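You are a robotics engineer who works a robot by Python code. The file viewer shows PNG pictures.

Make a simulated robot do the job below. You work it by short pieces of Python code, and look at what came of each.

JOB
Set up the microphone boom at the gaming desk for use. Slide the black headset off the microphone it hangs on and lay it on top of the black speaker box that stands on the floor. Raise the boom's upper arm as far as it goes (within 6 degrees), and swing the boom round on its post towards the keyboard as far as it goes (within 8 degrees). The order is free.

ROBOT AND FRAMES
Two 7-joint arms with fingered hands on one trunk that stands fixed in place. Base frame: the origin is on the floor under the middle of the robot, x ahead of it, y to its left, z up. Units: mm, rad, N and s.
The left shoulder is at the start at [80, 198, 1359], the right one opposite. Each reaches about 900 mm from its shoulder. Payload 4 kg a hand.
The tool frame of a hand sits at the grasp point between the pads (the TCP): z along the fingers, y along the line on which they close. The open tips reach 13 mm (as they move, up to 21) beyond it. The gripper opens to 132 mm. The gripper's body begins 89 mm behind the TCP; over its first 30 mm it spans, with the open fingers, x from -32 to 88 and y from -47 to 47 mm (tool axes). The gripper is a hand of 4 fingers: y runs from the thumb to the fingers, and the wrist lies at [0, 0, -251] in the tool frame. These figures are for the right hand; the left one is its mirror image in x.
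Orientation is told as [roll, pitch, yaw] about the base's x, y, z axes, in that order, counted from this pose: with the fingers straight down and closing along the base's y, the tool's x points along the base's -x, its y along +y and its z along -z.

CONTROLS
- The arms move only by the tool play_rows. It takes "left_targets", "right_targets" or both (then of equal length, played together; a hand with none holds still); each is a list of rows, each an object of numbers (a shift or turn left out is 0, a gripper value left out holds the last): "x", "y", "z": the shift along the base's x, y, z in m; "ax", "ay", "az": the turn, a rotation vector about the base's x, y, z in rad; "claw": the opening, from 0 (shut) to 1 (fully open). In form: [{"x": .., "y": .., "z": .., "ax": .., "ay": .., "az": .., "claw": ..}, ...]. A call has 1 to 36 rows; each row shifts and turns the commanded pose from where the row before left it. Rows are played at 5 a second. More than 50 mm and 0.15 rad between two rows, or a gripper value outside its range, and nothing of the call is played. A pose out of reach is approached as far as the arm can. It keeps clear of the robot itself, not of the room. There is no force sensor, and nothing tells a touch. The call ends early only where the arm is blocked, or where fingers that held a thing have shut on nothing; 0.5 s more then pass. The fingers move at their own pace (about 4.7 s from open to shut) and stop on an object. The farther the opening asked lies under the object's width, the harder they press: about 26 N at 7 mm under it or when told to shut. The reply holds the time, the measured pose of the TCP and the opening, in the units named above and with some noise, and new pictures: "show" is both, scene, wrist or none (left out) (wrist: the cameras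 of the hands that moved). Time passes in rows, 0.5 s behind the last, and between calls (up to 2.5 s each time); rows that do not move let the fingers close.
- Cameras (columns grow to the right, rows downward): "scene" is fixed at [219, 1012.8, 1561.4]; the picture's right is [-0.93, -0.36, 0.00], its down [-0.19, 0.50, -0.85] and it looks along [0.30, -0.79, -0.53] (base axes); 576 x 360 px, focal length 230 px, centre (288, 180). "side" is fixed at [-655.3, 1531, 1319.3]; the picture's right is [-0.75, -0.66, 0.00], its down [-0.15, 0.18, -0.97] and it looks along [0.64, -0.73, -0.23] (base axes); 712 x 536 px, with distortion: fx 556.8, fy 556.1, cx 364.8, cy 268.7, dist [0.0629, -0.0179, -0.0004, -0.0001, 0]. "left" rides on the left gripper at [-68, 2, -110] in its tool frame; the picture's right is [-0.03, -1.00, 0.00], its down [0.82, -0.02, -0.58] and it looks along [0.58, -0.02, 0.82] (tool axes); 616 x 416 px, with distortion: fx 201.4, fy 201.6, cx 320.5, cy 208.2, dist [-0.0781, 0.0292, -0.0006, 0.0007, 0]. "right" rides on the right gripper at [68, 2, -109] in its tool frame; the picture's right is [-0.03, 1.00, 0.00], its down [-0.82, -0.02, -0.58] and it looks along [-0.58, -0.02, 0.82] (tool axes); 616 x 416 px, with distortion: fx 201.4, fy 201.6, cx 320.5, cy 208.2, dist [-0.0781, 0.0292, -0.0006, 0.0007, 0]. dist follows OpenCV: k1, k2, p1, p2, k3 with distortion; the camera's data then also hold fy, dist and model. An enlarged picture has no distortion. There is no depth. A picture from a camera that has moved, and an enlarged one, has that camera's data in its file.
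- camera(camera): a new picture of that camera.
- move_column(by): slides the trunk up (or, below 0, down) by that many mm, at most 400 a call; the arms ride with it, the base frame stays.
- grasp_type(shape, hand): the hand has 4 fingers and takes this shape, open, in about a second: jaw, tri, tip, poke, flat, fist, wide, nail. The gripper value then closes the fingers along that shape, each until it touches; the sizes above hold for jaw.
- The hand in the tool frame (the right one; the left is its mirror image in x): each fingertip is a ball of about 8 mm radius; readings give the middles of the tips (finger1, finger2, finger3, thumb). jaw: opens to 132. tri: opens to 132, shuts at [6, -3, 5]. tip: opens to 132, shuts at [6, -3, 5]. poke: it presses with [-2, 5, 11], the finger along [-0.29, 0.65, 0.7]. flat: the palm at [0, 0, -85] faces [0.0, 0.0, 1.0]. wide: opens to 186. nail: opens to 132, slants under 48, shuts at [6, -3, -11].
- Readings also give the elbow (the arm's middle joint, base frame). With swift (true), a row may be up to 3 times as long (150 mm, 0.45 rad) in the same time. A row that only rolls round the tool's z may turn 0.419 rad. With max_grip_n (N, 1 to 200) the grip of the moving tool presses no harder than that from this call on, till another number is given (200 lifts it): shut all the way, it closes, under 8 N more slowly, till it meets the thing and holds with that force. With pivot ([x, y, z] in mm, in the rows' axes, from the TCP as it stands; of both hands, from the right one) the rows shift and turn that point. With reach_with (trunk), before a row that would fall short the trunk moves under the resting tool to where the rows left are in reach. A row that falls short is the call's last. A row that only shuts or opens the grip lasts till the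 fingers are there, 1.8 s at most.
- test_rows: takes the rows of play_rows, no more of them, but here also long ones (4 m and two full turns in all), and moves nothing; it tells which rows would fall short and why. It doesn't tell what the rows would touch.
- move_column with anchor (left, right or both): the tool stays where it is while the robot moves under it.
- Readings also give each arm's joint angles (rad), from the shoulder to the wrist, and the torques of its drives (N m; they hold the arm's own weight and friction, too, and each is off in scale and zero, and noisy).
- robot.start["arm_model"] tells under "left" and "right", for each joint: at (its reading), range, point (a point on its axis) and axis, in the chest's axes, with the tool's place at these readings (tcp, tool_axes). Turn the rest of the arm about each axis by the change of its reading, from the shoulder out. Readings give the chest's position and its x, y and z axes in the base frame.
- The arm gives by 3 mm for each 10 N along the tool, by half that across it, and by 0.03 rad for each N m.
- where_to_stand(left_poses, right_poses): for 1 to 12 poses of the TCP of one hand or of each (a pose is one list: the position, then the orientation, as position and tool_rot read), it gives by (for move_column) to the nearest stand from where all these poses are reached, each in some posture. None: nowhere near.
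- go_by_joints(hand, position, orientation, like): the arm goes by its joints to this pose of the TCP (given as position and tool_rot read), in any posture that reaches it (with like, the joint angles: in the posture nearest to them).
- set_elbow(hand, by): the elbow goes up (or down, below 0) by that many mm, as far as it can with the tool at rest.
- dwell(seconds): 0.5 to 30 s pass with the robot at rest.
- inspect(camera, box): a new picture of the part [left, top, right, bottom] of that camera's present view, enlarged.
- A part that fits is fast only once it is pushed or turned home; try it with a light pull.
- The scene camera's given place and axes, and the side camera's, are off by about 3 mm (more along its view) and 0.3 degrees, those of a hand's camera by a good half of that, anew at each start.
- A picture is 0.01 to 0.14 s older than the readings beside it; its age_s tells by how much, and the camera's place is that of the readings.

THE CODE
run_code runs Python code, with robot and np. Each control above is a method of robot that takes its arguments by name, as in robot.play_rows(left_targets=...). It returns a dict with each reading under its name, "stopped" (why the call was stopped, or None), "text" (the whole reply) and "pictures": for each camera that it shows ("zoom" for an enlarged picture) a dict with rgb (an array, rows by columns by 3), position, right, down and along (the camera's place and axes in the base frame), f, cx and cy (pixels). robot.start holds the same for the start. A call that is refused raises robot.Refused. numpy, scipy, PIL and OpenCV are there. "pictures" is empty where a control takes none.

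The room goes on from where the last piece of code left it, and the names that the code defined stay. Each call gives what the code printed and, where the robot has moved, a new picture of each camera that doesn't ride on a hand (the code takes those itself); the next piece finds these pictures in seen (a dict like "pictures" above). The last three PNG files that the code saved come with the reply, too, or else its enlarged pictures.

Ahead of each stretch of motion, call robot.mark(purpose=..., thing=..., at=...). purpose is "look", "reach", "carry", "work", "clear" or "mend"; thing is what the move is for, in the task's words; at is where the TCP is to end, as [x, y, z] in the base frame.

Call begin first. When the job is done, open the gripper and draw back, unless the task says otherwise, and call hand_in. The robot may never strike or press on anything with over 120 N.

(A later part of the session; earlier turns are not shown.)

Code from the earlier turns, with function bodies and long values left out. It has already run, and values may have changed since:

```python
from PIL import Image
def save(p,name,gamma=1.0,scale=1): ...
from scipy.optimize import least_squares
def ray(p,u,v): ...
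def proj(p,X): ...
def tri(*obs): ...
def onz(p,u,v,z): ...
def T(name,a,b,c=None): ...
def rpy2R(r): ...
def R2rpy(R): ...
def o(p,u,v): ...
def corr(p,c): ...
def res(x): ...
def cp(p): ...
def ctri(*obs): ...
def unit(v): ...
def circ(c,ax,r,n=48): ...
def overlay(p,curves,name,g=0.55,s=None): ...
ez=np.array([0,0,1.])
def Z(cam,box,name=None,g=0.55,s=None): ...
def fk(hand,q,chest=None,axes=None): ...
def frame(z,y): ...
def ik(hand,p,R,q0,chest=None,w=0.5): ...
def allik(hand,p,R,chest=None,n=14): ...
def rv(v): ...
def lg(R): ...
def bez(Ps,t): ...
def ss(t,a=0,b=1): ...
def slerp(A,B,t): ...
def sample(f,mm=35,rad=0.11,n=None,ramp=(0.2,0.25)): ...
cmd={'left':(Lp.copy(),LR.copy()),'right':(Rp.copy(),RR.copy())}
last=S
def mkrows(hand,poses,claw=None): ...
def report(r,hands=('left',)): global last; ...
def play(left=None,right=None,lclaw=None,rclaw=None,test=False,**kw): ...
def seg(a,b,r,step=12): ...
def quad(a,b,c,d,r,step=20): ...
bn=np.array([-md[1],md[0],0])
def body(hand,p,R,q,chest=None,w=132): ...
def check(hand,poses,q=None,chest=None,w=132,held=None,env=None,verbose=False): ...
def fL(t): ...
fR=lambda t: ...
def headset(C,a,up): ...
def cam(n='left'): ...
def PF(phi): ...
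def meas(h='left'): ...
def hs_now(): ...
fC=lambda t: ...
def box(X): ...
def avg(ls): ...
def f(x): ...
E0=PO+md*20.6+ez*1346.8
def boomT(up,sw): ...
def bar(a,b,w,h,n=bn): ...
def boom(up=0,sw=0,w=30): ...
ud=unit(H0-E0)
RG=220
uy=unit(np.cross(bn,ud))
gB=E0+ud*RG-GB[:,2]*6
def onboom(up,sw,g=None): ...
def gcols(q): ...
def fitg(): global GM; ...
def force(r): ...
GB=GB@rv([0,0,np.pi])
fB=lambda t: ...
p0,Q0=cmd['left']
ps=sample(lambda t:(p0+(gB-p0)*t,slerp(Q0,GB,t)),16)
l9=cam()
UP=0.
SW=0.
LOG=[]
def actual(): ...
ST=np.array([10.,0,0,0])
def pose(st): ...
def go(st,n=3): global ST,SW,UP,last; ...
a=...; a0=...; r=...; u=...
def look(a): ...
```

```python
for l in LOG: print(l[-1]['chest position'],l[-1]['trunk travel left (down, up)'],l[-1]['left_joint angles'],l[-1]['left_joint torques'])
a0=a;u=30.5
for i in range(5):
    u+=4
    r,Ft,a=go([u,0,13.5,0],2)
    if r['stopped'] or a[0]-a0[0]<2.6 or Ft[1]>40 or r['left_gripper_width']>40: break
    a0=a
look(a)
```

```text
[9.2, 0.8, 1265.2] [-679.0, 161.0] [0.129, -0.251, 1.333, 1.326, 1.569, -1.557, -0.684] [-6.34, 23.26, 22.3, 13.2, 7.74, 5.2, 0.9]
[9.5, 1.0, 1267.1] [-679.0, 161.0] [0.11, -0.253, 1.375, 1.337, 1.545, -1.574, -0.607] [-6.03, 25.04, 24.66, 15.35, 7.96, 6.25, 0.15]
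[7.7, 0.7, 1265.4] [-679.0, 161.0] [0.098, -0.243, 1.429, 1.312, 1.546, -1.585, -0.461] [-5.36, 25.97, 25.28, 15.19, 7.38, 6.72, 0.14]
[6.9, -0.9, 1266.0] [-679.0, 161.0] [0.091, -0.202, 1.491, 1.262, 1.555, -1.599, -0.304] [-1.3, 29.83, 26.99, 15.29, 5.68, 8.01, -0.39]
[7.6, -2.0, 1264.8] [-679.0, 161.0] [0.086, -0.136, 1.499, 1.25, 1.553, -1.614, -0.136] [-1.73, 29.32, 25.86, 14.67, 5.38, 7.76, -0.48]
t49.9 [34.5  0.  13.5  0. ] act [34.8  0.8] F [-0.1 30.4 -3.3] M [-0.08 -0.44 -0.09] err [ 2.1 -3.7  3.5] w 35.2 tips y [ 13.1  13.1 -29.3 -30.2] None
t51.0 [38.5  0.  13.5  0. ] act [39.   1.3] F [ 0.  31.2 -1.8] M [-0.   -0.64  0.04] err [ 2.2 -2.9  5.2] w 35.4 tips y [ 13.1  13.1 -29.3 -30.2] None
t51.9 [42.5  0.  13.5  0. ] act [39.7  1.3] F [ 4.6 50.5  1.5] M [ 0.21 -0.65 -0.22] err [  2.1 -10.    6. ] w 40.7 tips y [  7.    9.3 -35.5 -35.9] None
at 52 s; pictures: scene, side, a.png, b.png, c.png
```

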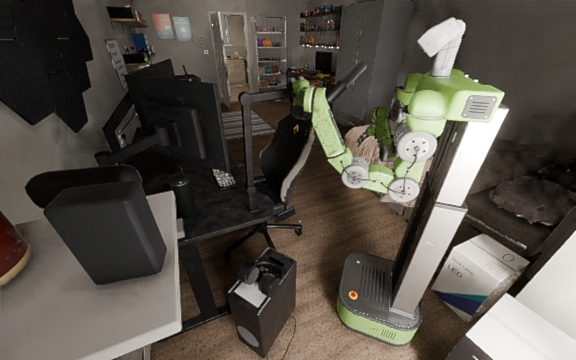

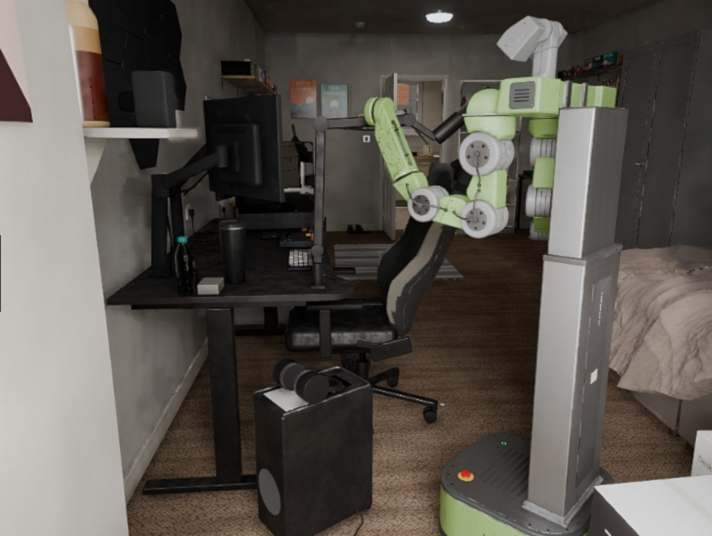

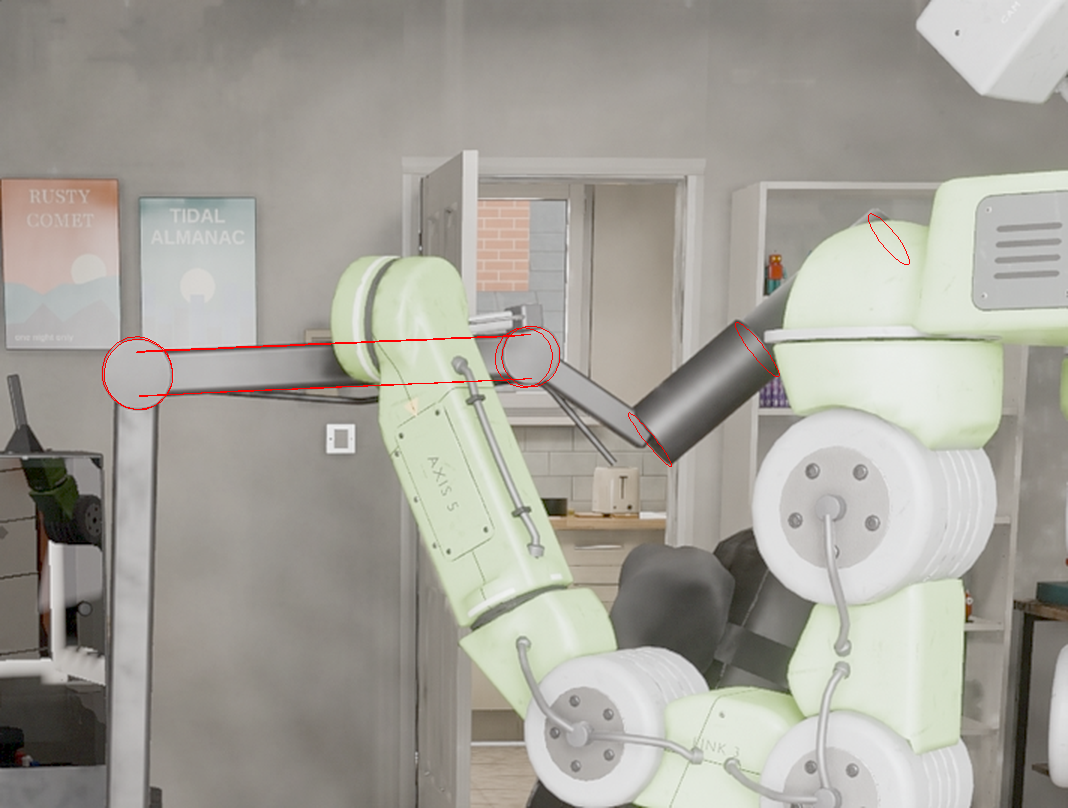

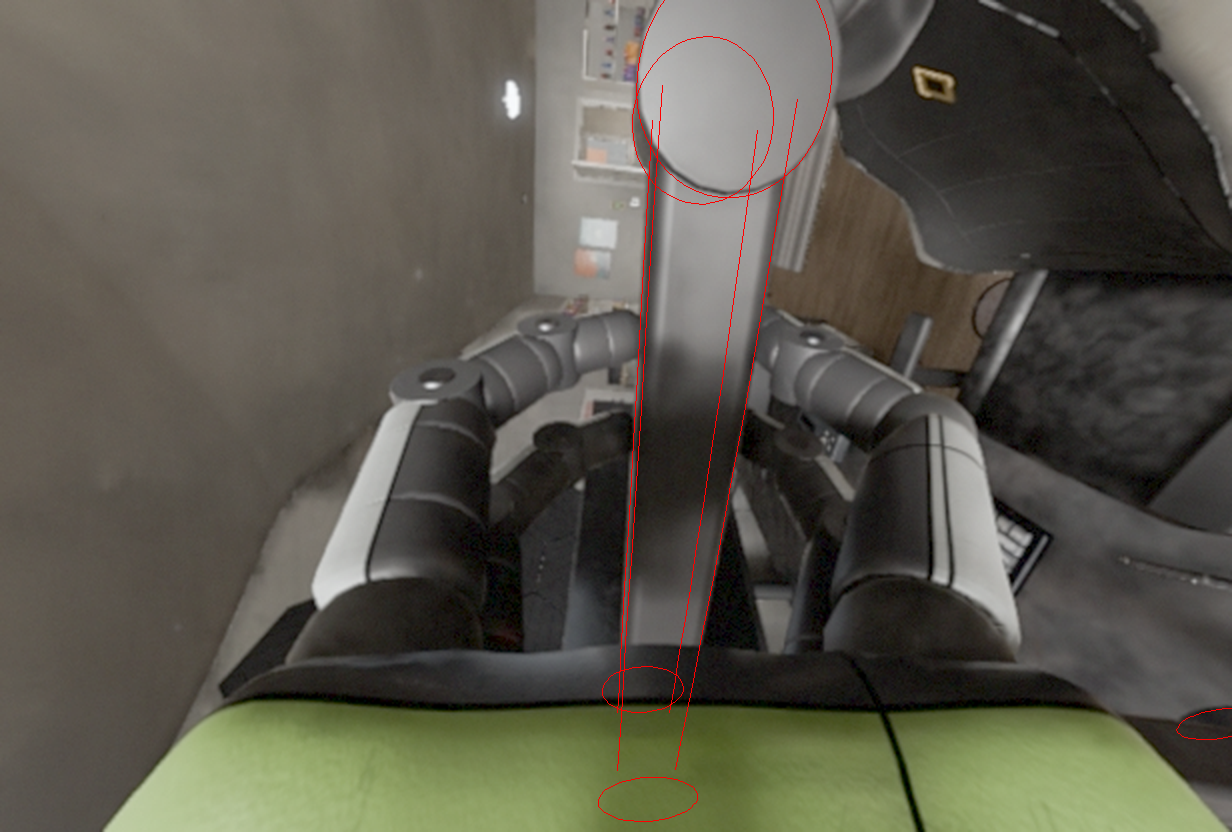

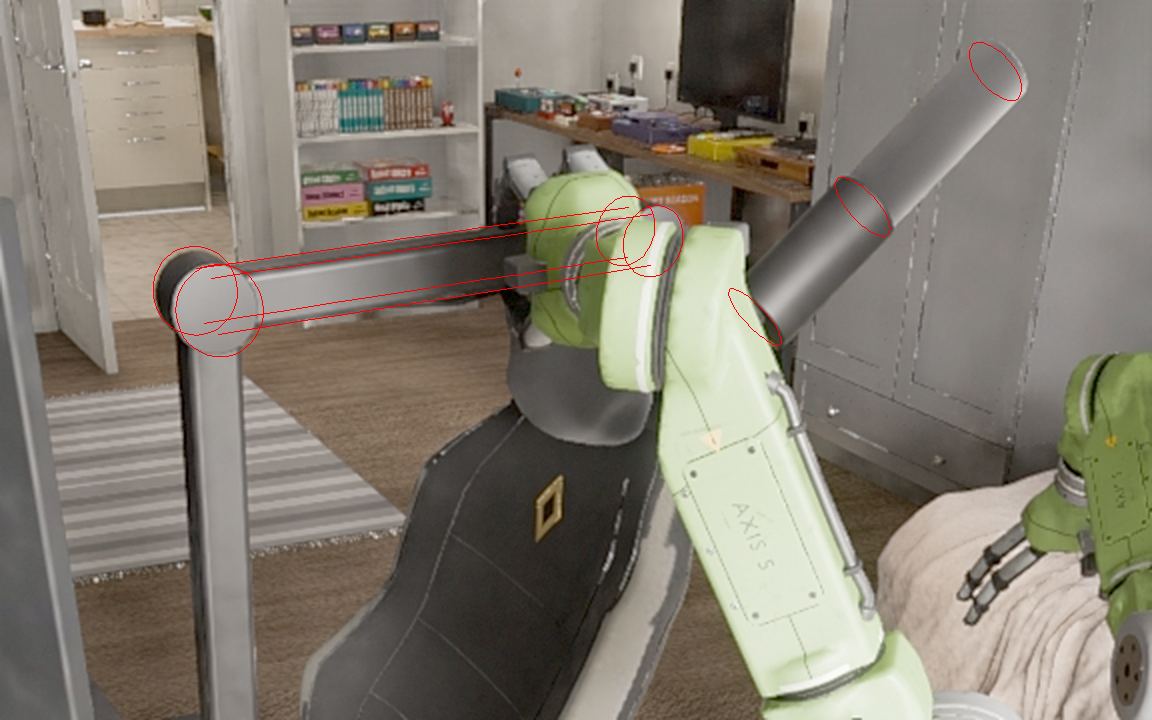

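```python
robot.mark(purpose='work',thing="boom on its post",at=onboom(40,55)[0].round().tolist())
ps=[pose([40.5,1.3,10,0])]+[pose([40,s,6,0]) for s in(2.5,4.5,7,9.5,12,14)]
r=robot.play_rows(left_targets=mkrows('left',ps));cmd['left']=ps[-1];ST=np.array([40,14,6,0.]);UP,SW=40,14;report(r)
p,R=meas();a=actual();print(a,force(r)[:3]@R,force(r)[3:]@R,r['left_fingertips'])
look(a)
```

```text
t 53.7 stopped None chest [5.4, -0.1, 1265.7]
left [ 610.4  -13.2 1365.4] err [0.616 0.312 1.874] rot err [ 0.007  0.006 -0.003] w 36.0
  q [-0.138, -0.033, 1.485, 1.211, 1.023, -1.386, 0.164] tau [-2.69, 24.14, 18.7, 10.7, 2.36, 4.69, -0.09] elbow [248.3, 173.4, 1113.5]
[39.797 14.069] [-3.272 17.034  1.352] [-0.082 -0.171  0.131] [[-17.3, 12.7, 1.6], [17.8, 13.2, 1.6], [17.6, -30.2, 5.9], [-18.8, -30.2, 6.7]]
at 54 s; pictures: scene, side, a.png, b.png, c.png
```

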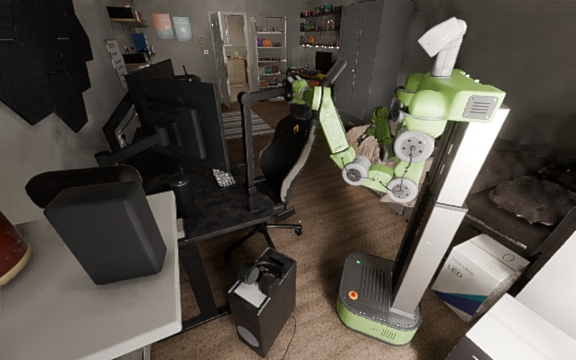

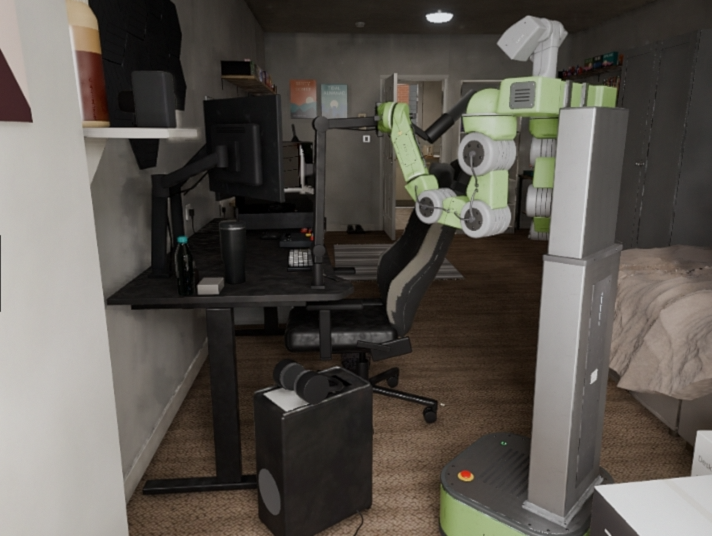

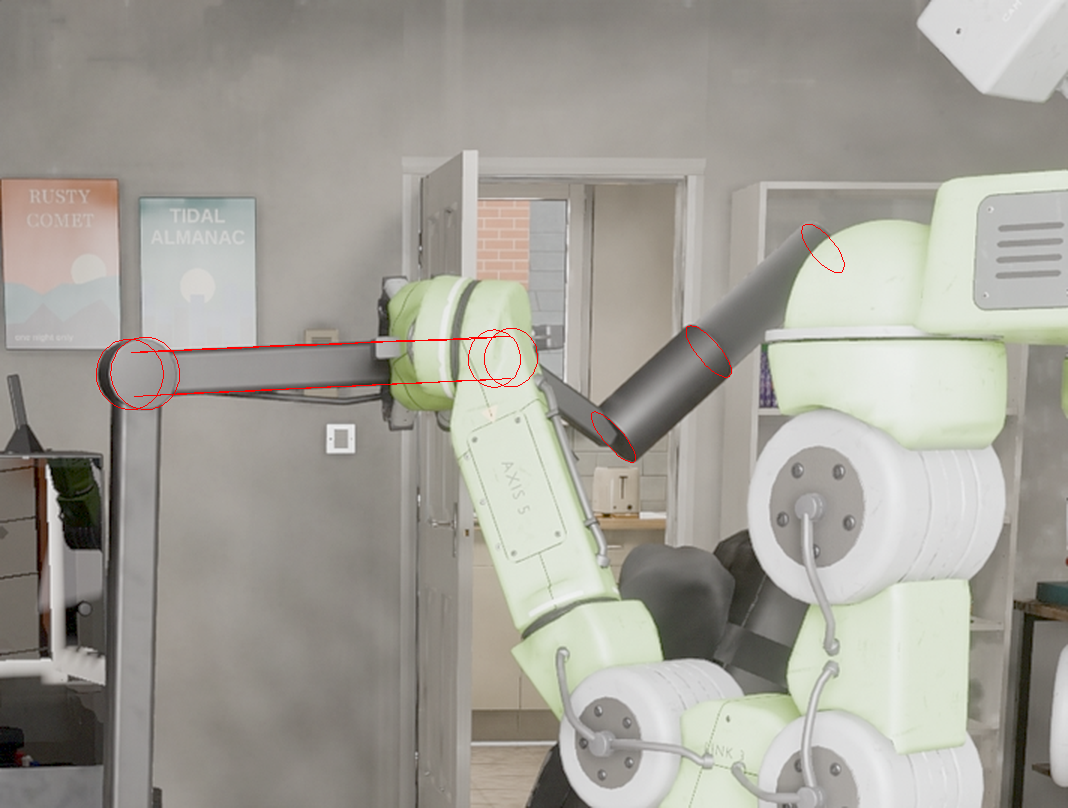

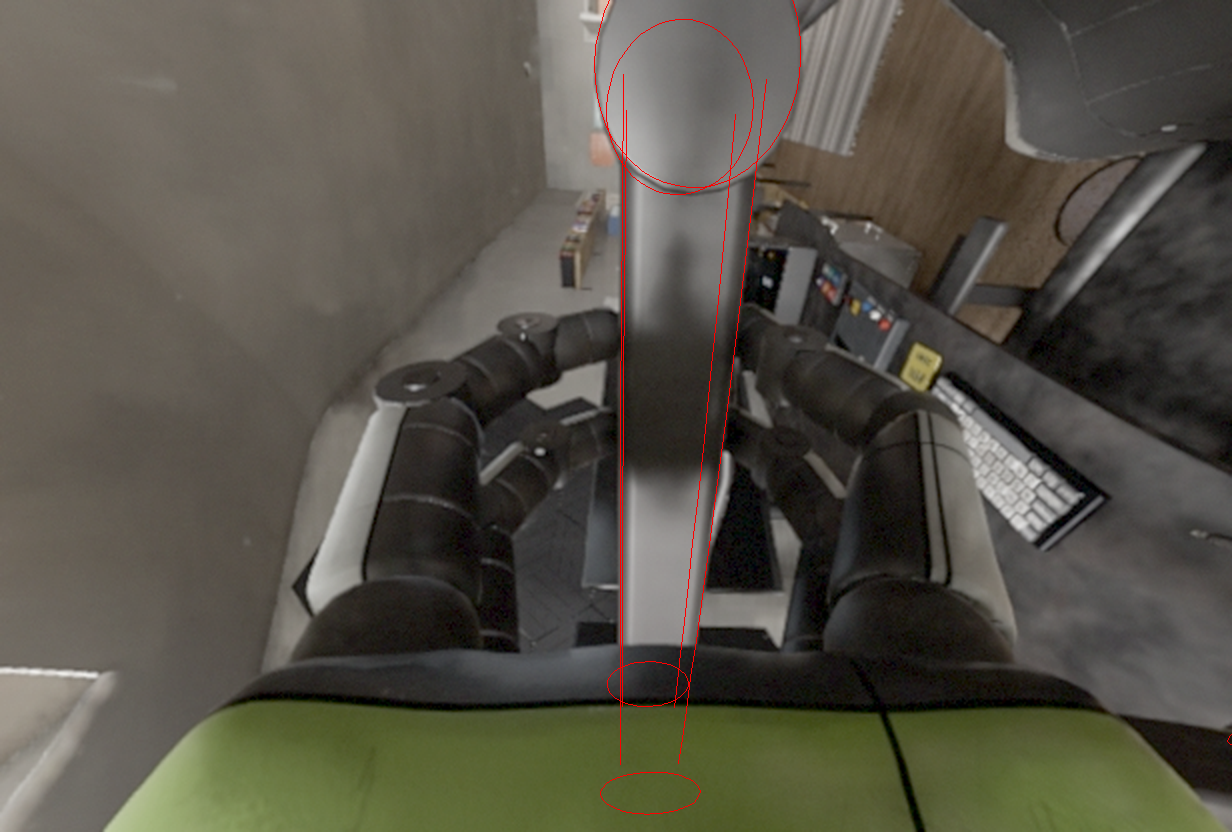

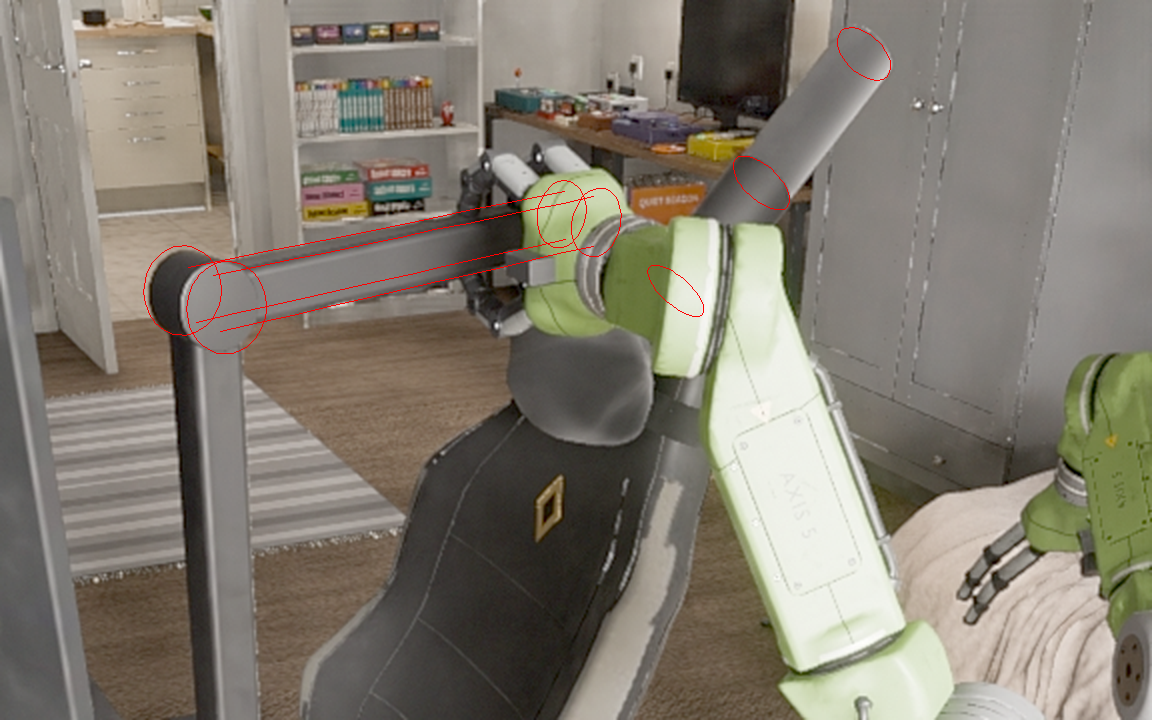

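```python
print(robot.test_rows(left_targets=mkrows('left',[pose([40,s,3,0]) for s in np.arange(17,84,3.)]))['text'])
a0=a
for s in(19.7,25.4,31.1,36.9,42.6,48.3,54.1,59.8,65.5,71.3):
    r,Ft,a=go([40,s,4,0],2)
    if r['stopped'] or a[1]-a0[1]<4.3 or Ft[2]>8 or abs(Ft[0])>18 or Ft[1]<0 or not 27<r['left_gripper_width']<40: break
    a0=a
look(a)
```

```text
left hand would fall short: row 22, 23 (row 22: the arm is stretched; short by 3.0 mm and 0.017 rad; no clear posture reaches the last pose from here; it does with the tool turned by [0.017, -0.017, -0.524] rad about the base axes; with reach_with the robot looks for a place from which the rows are in reach)
left fingertips at the last pose, as now bent (base frame): [[889.0, -18.0, 1374.0], [872.0, 14.0, 1373.0], [877.0, 14.0, 1330.0], [895.0, -18.0, 1332.0]]
t54.4 [40.  19.7  4.   0. ] act [39.5 19.9] F [-4.2 13.3  1.1] M [-0.26  0.19  0.1 ] err [0.5 2.9 0.9] w 35.5 tips y [ 12.7  13.2 -30.2 -30.2] None
t55.2 [40.  25.4  4.   0. ] act [39.9 25.6] F [-5.  13.4  4.3] M [0.21 0.01 0.11] err [-0.7  3.1  1.2] w 35.1 tips y [ 14.3  14.3 -29.2 -28.8] None
t56.2 [40.  31.1  4.   0. ] act [39.8 30.9] F [-4.6 13.6  2. ] M [-0.06 -0.05  0.1 ] err [ 0.3  2.7 -0.7] w 35.1 tips y [ 13.8  14.3 -29.2 -28.8] None
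t57.2 [40.  36.9  4.   0. ] act [39.7 36.4] F [-4.1 12.1  3.4] M [-0.02  0.09  0.09] err [-1.1  2.5 -1.9] w 34.9 tips y [ 14.4  13.3 -29.2 -28.8] None
t58.1 [40.  42.6  4.   0. ] act [39.9 42.6] F [-1.8  5.6 -0.1] M [-0.1   0.25  0.12] err [ 0.5  1.6 -0.3] w 34.1 tips y [ 15.5  15.4 -27.8 -27.2] None
t59.0 [40.  48.3  4.   0. ] act [39.8 48.1] F [-0.8  1.9 -2.6] M [-0.26  0.16  0.08] err [-1.3  0.8 -0.8] w 33.5 tips y [ 16.4  15.8 -27.2 -26.8] None
t59.8 [40.  54.1  4.   0. ] act [39.7 54.3] F [-2.5  3.4 -0.3] M [-0.11  0.14  0.1 ] err [-0.9  0.2  1.1] w 33.5 tips y [ 16.4  15.8 -27.2 -26.8] None
t60.6 [40.  59.8  4.   0. ] act [39.6 59.7] F [-1.   2.3  3. ] M [-0.07  0.16  0.1 ] err [-1.3  0.1 -0.4] w 33.5 tips y [ 16.4  15.8 -27.2 -26.8] None
t61.5 [40.  65.5  4.   0. ] act [39.7 61. ] F [-2.9 12.1 30.8] M [-0.33  0.37  0.24] err [ -4.1   0.8 -18.3] w 35.4 tips y [ 14.2  15.8 -27.2 -26.7] None
at 61 s; pictures: scene, side, a.png, b.png, c.png
```

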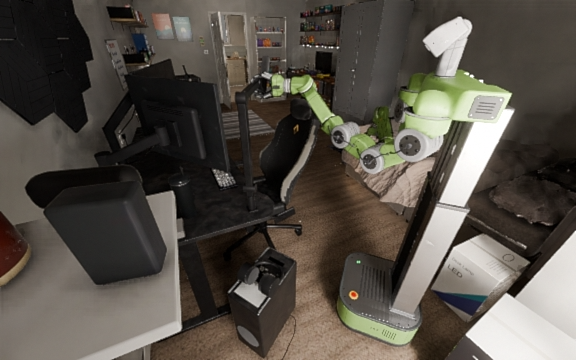

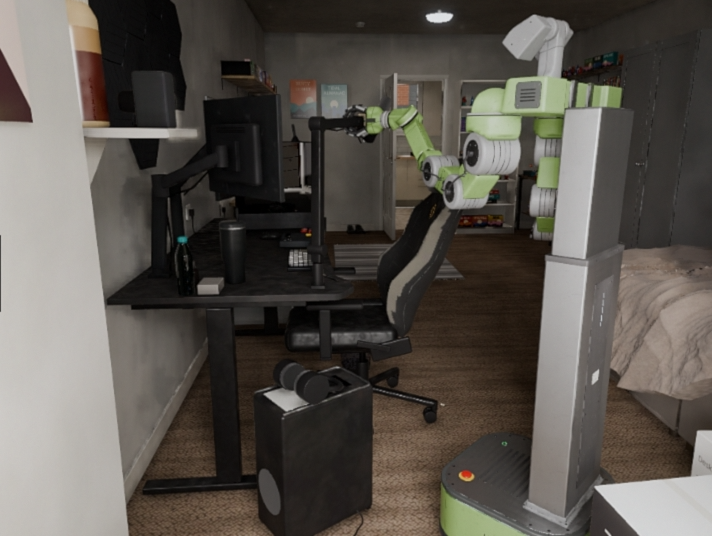

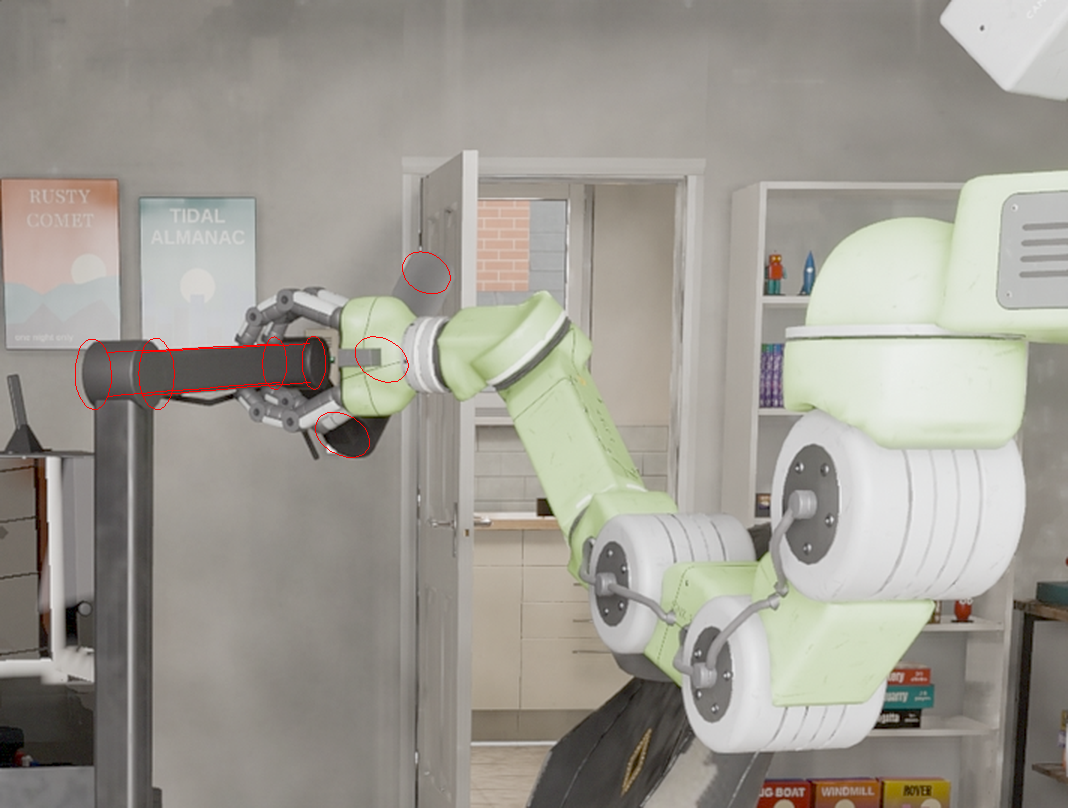

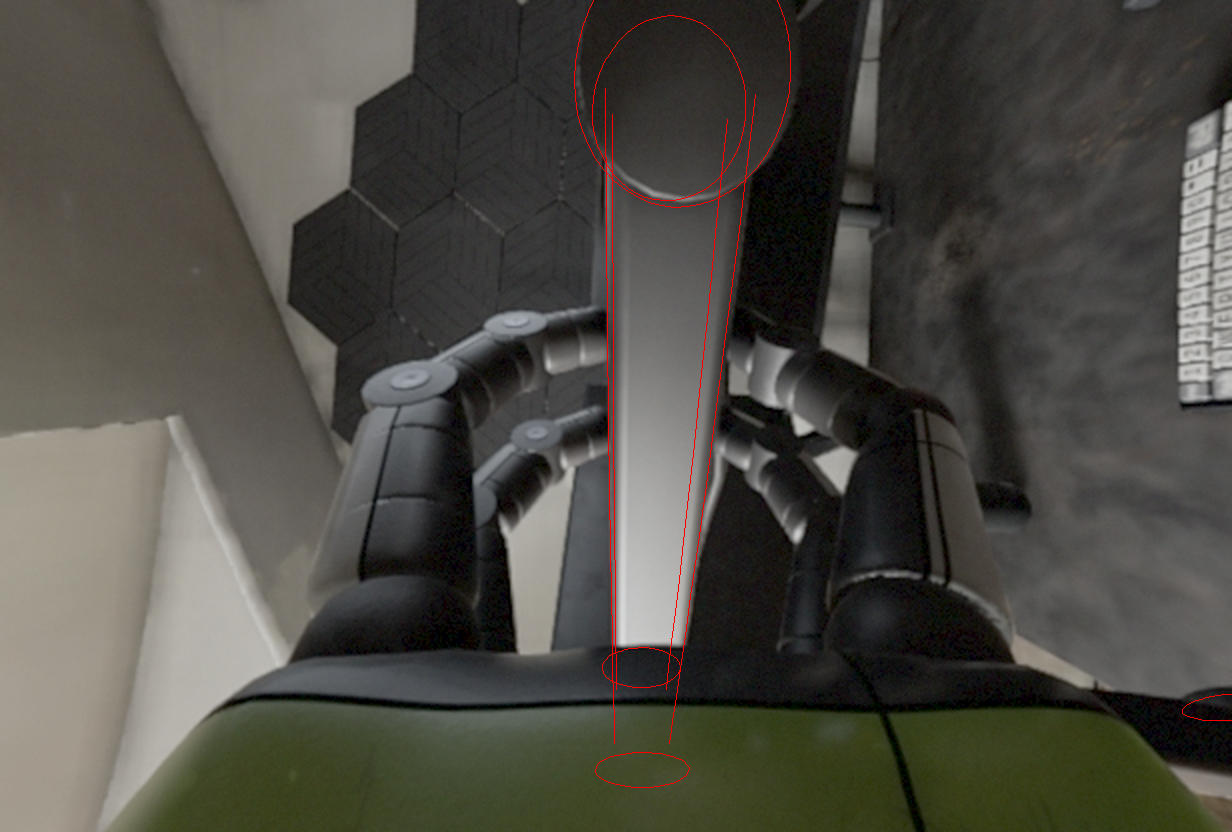

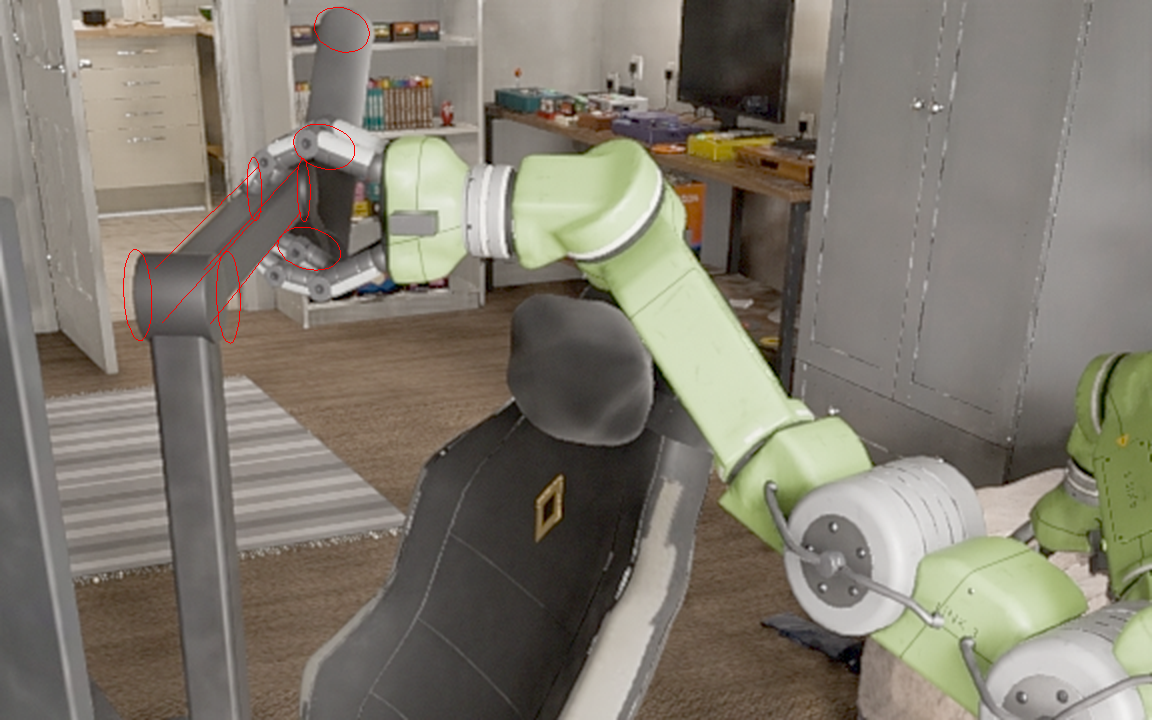

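```python
p0,Q0=pose([40,61.5,4,0]);p1=p0-Q0[:,2]*130-ez*6
ps=[pose([40,63.3,4,0]),(p0,Q0),(p0,Q0)];back=sample(lambda t:(p0+(p1-p0)*t,Q0),22)
cl=[0.1,0.1,0.55]+[1.0]*len(back)
t_=play(ps+back,lclaw=cl,test=True)
if 'every row is in reach' in t_['text']:
    robot.mark(purpose='clear',thing="boom's upper arm",at=p1.round().tolist())
    r=play(ps+back,lclaw=cl)
look([40,60.5])
```

```text
every row is in reach
left fingertips at the last pose, as now bent (base frame): [[673.0, -75.0, 1371.0], [671.0, -39.0, 1370.0], [673.0, -41.0, 1327.0], [678.0, -76.0, 1329.0]]
t 65.8 stopped None chest [1.8, -3.2, 1264.6]
left [ 671.   -57.  1355.1] err [-0.184  1.246  0.458] rot err [ 0.     0.003 -0.001] w 131.2
  q [-0.693, 0.354, 1.148, 0.997, -0.545, -1.346, 0.929] tau [-0.5, 17.7, 9.36, 4.36, -0.2, 0.5, 0.03] elbow [255.8, 52.6, 1132.4]
at 66 s; pictures: scene, side, a.png, b.png, c.png
```

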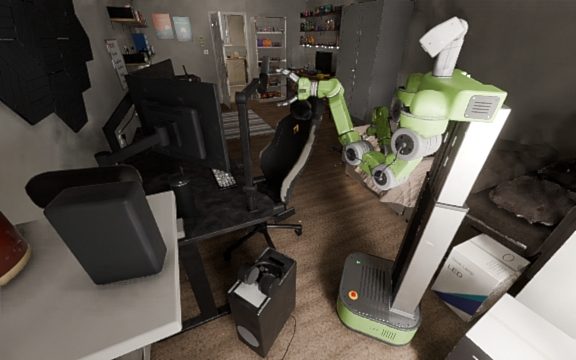

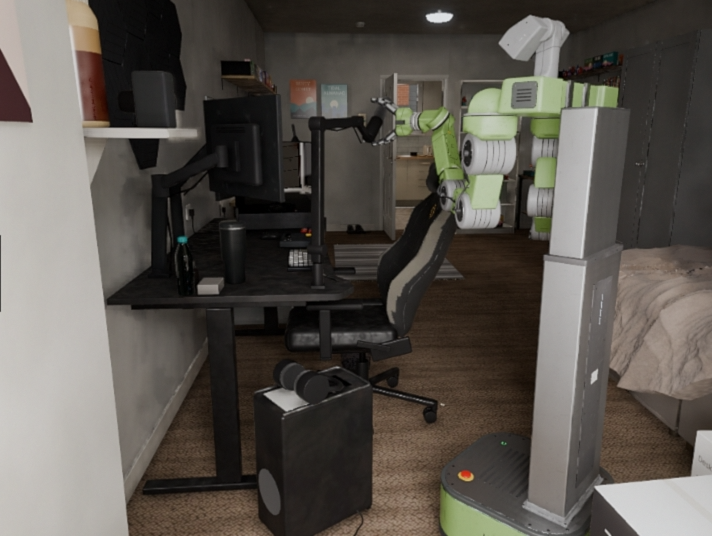

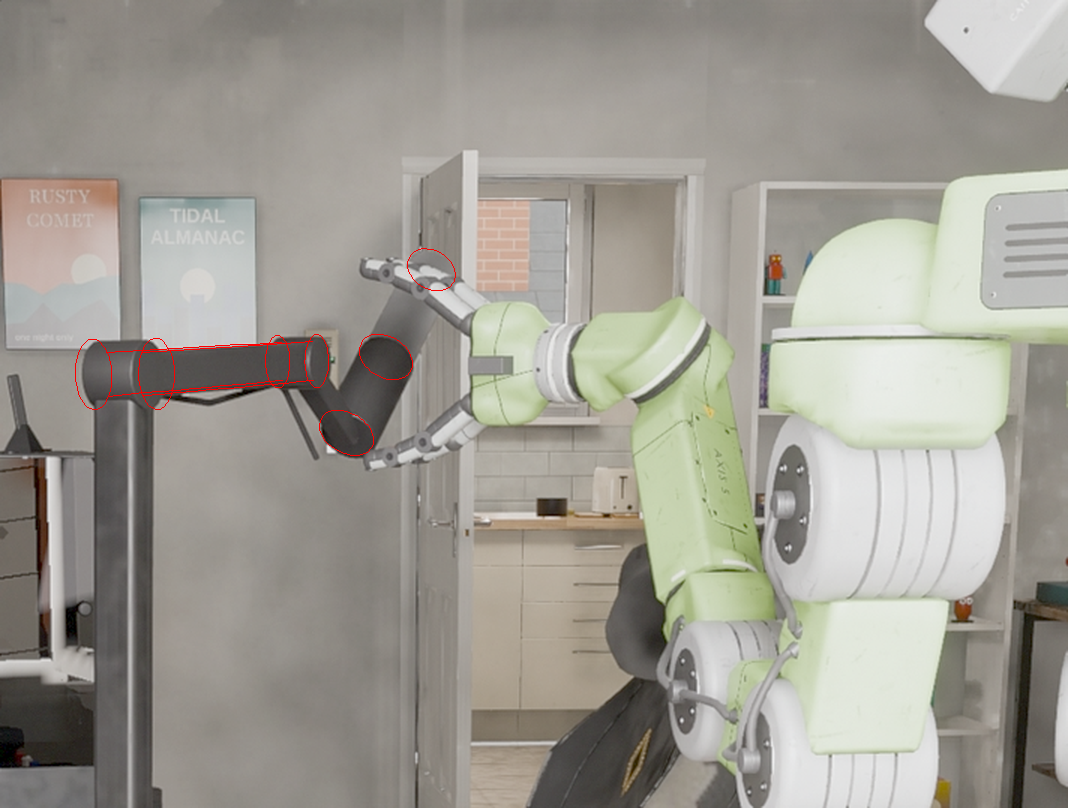

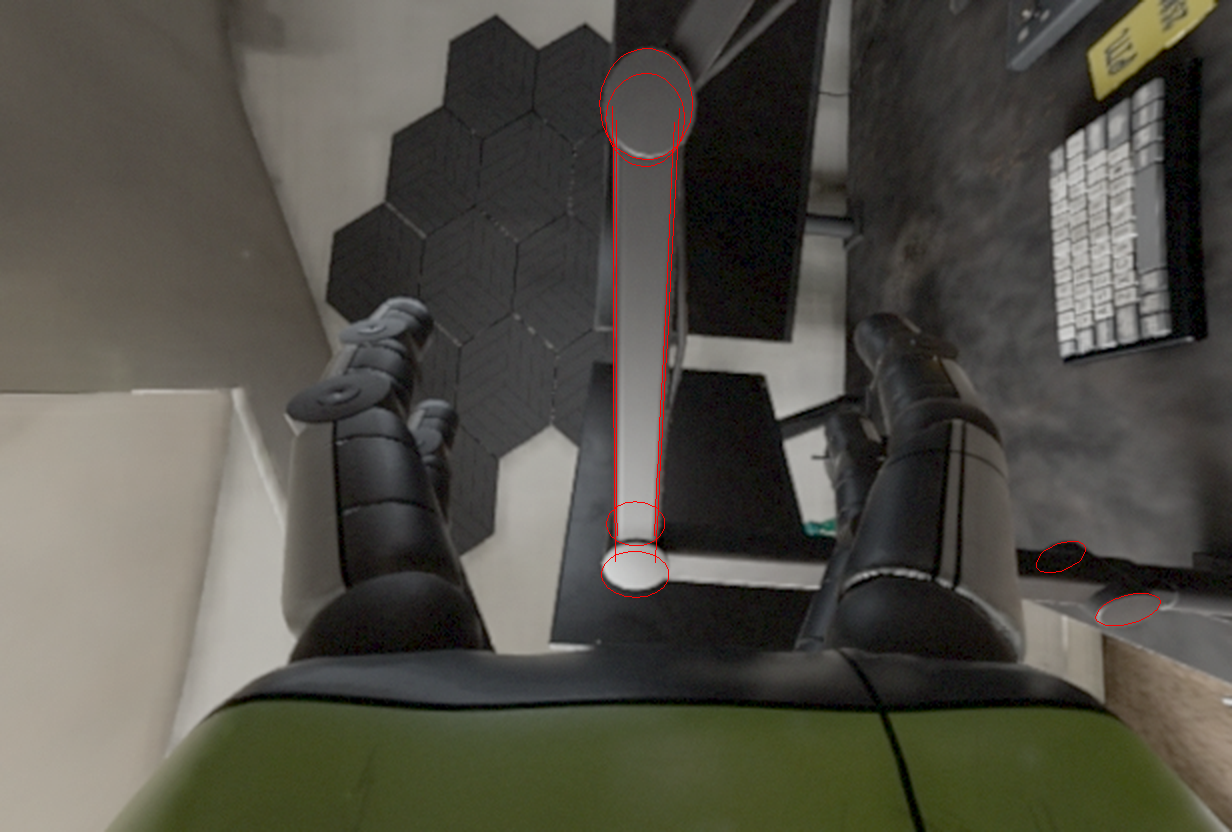

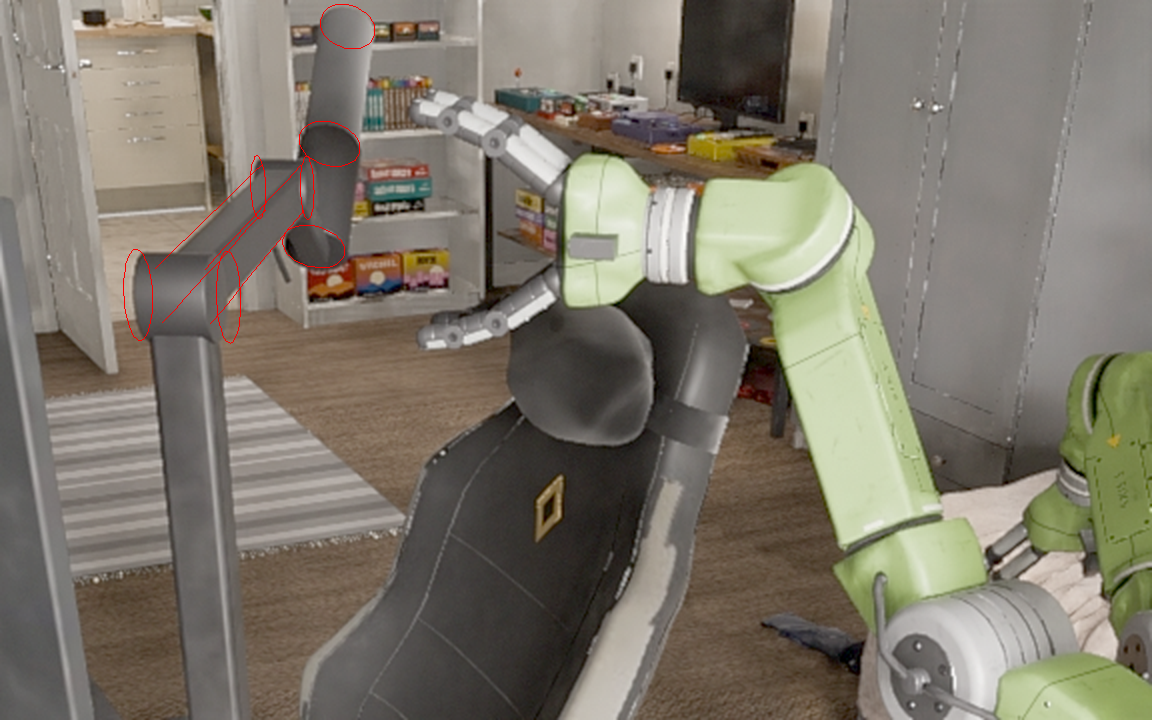

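```python
f1=Z('scene',[235,50,295,110])
robot.dwell(seconds=2)
f2=Z('scene',[235,50,295,110])
Image.fromarray(np.hstack([((f['rgb'][:,140:440]/255.)**.55*255).astype(np.uint8) for f in(f1,f2)])).resize((1200,720),Image.LANCZOS).save('a.png')
Z('scene',[225,240,305,310],'b.png');Z('side',[150,190,480,450],'c.png');
```

```text
at 68 s; pictures: scene, side, a.png, b.png, c.png
```

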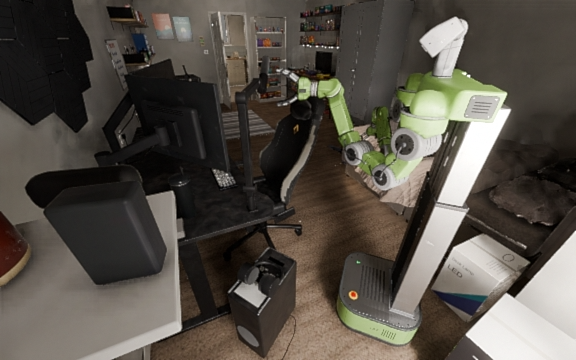

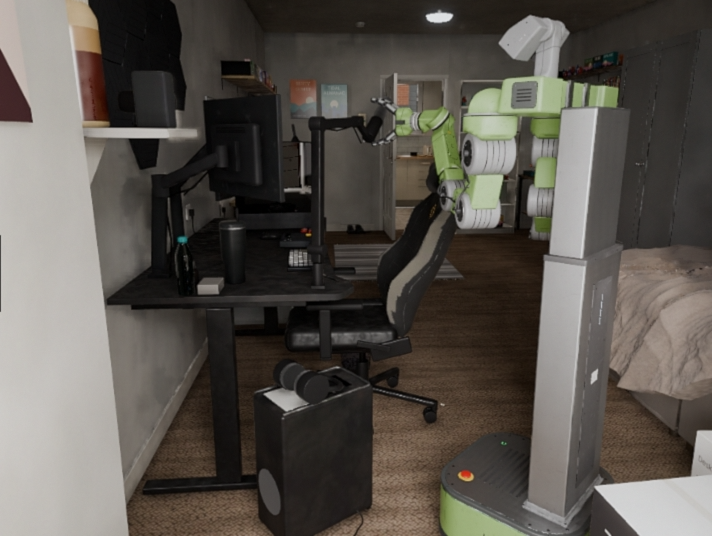

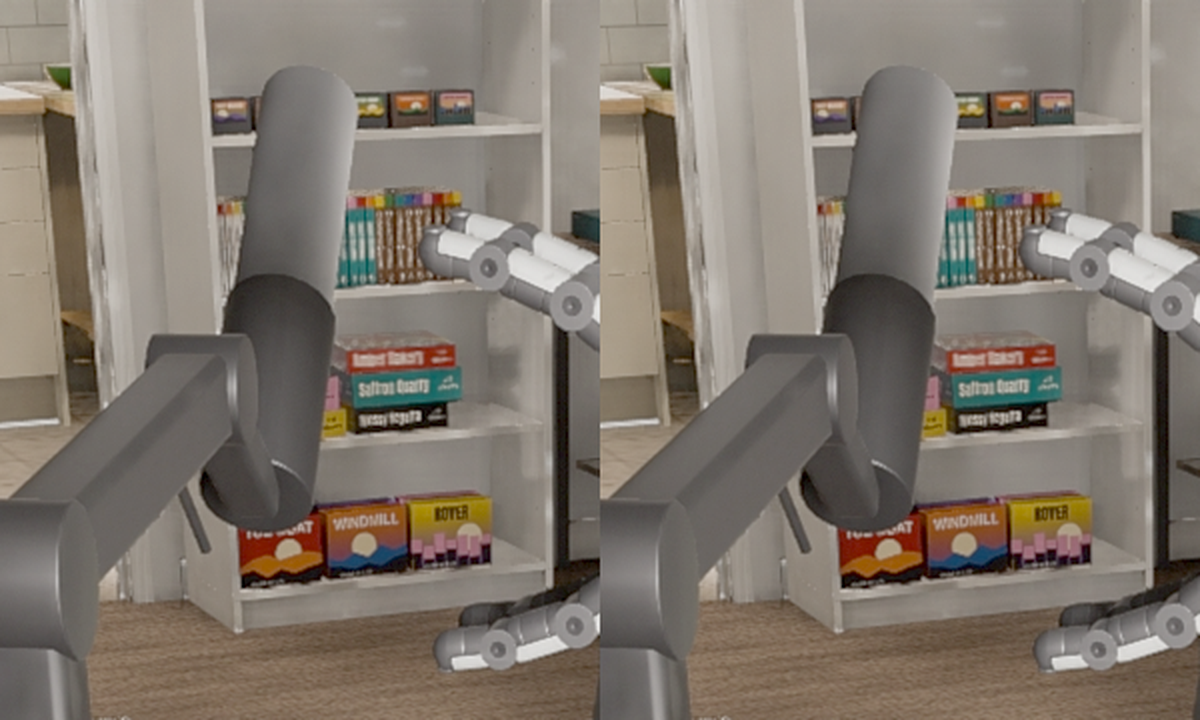

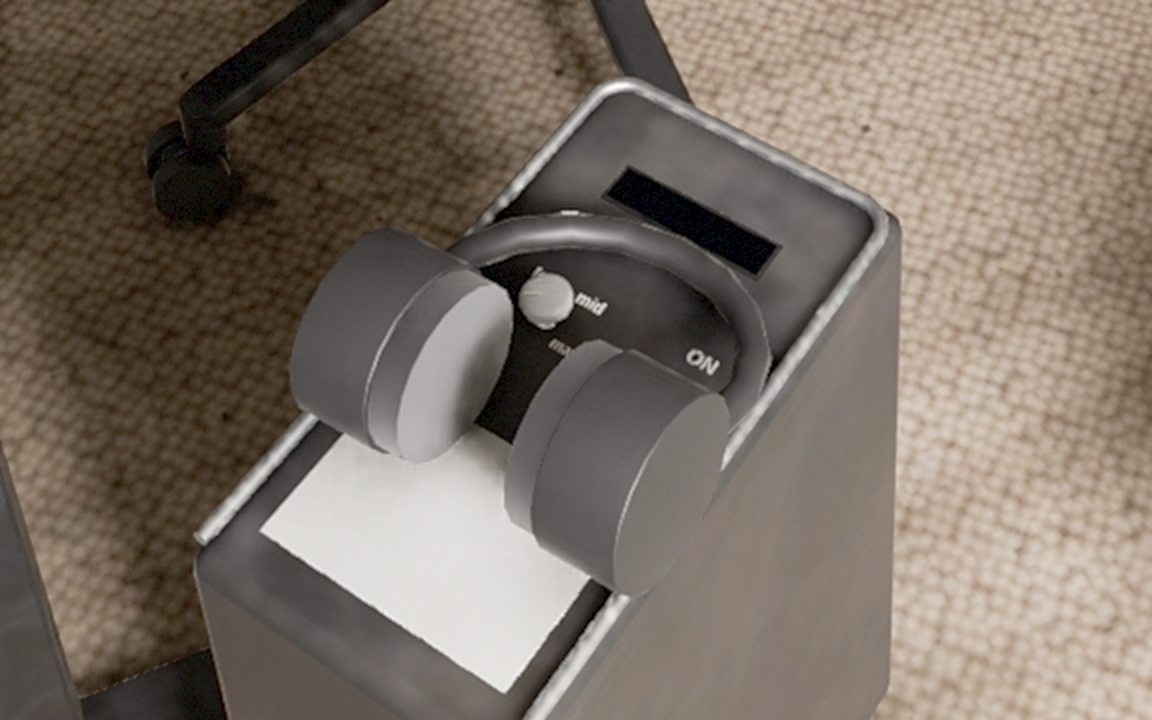

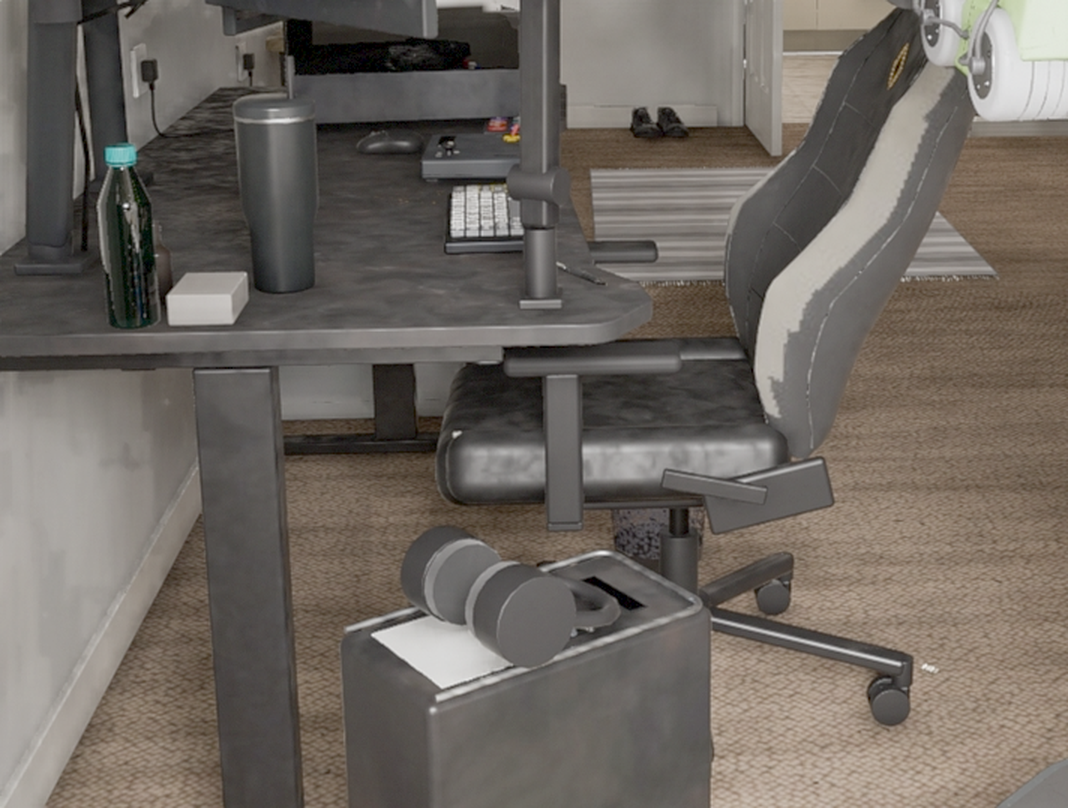

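Request:
hand_in()

```text
Handed in.
```

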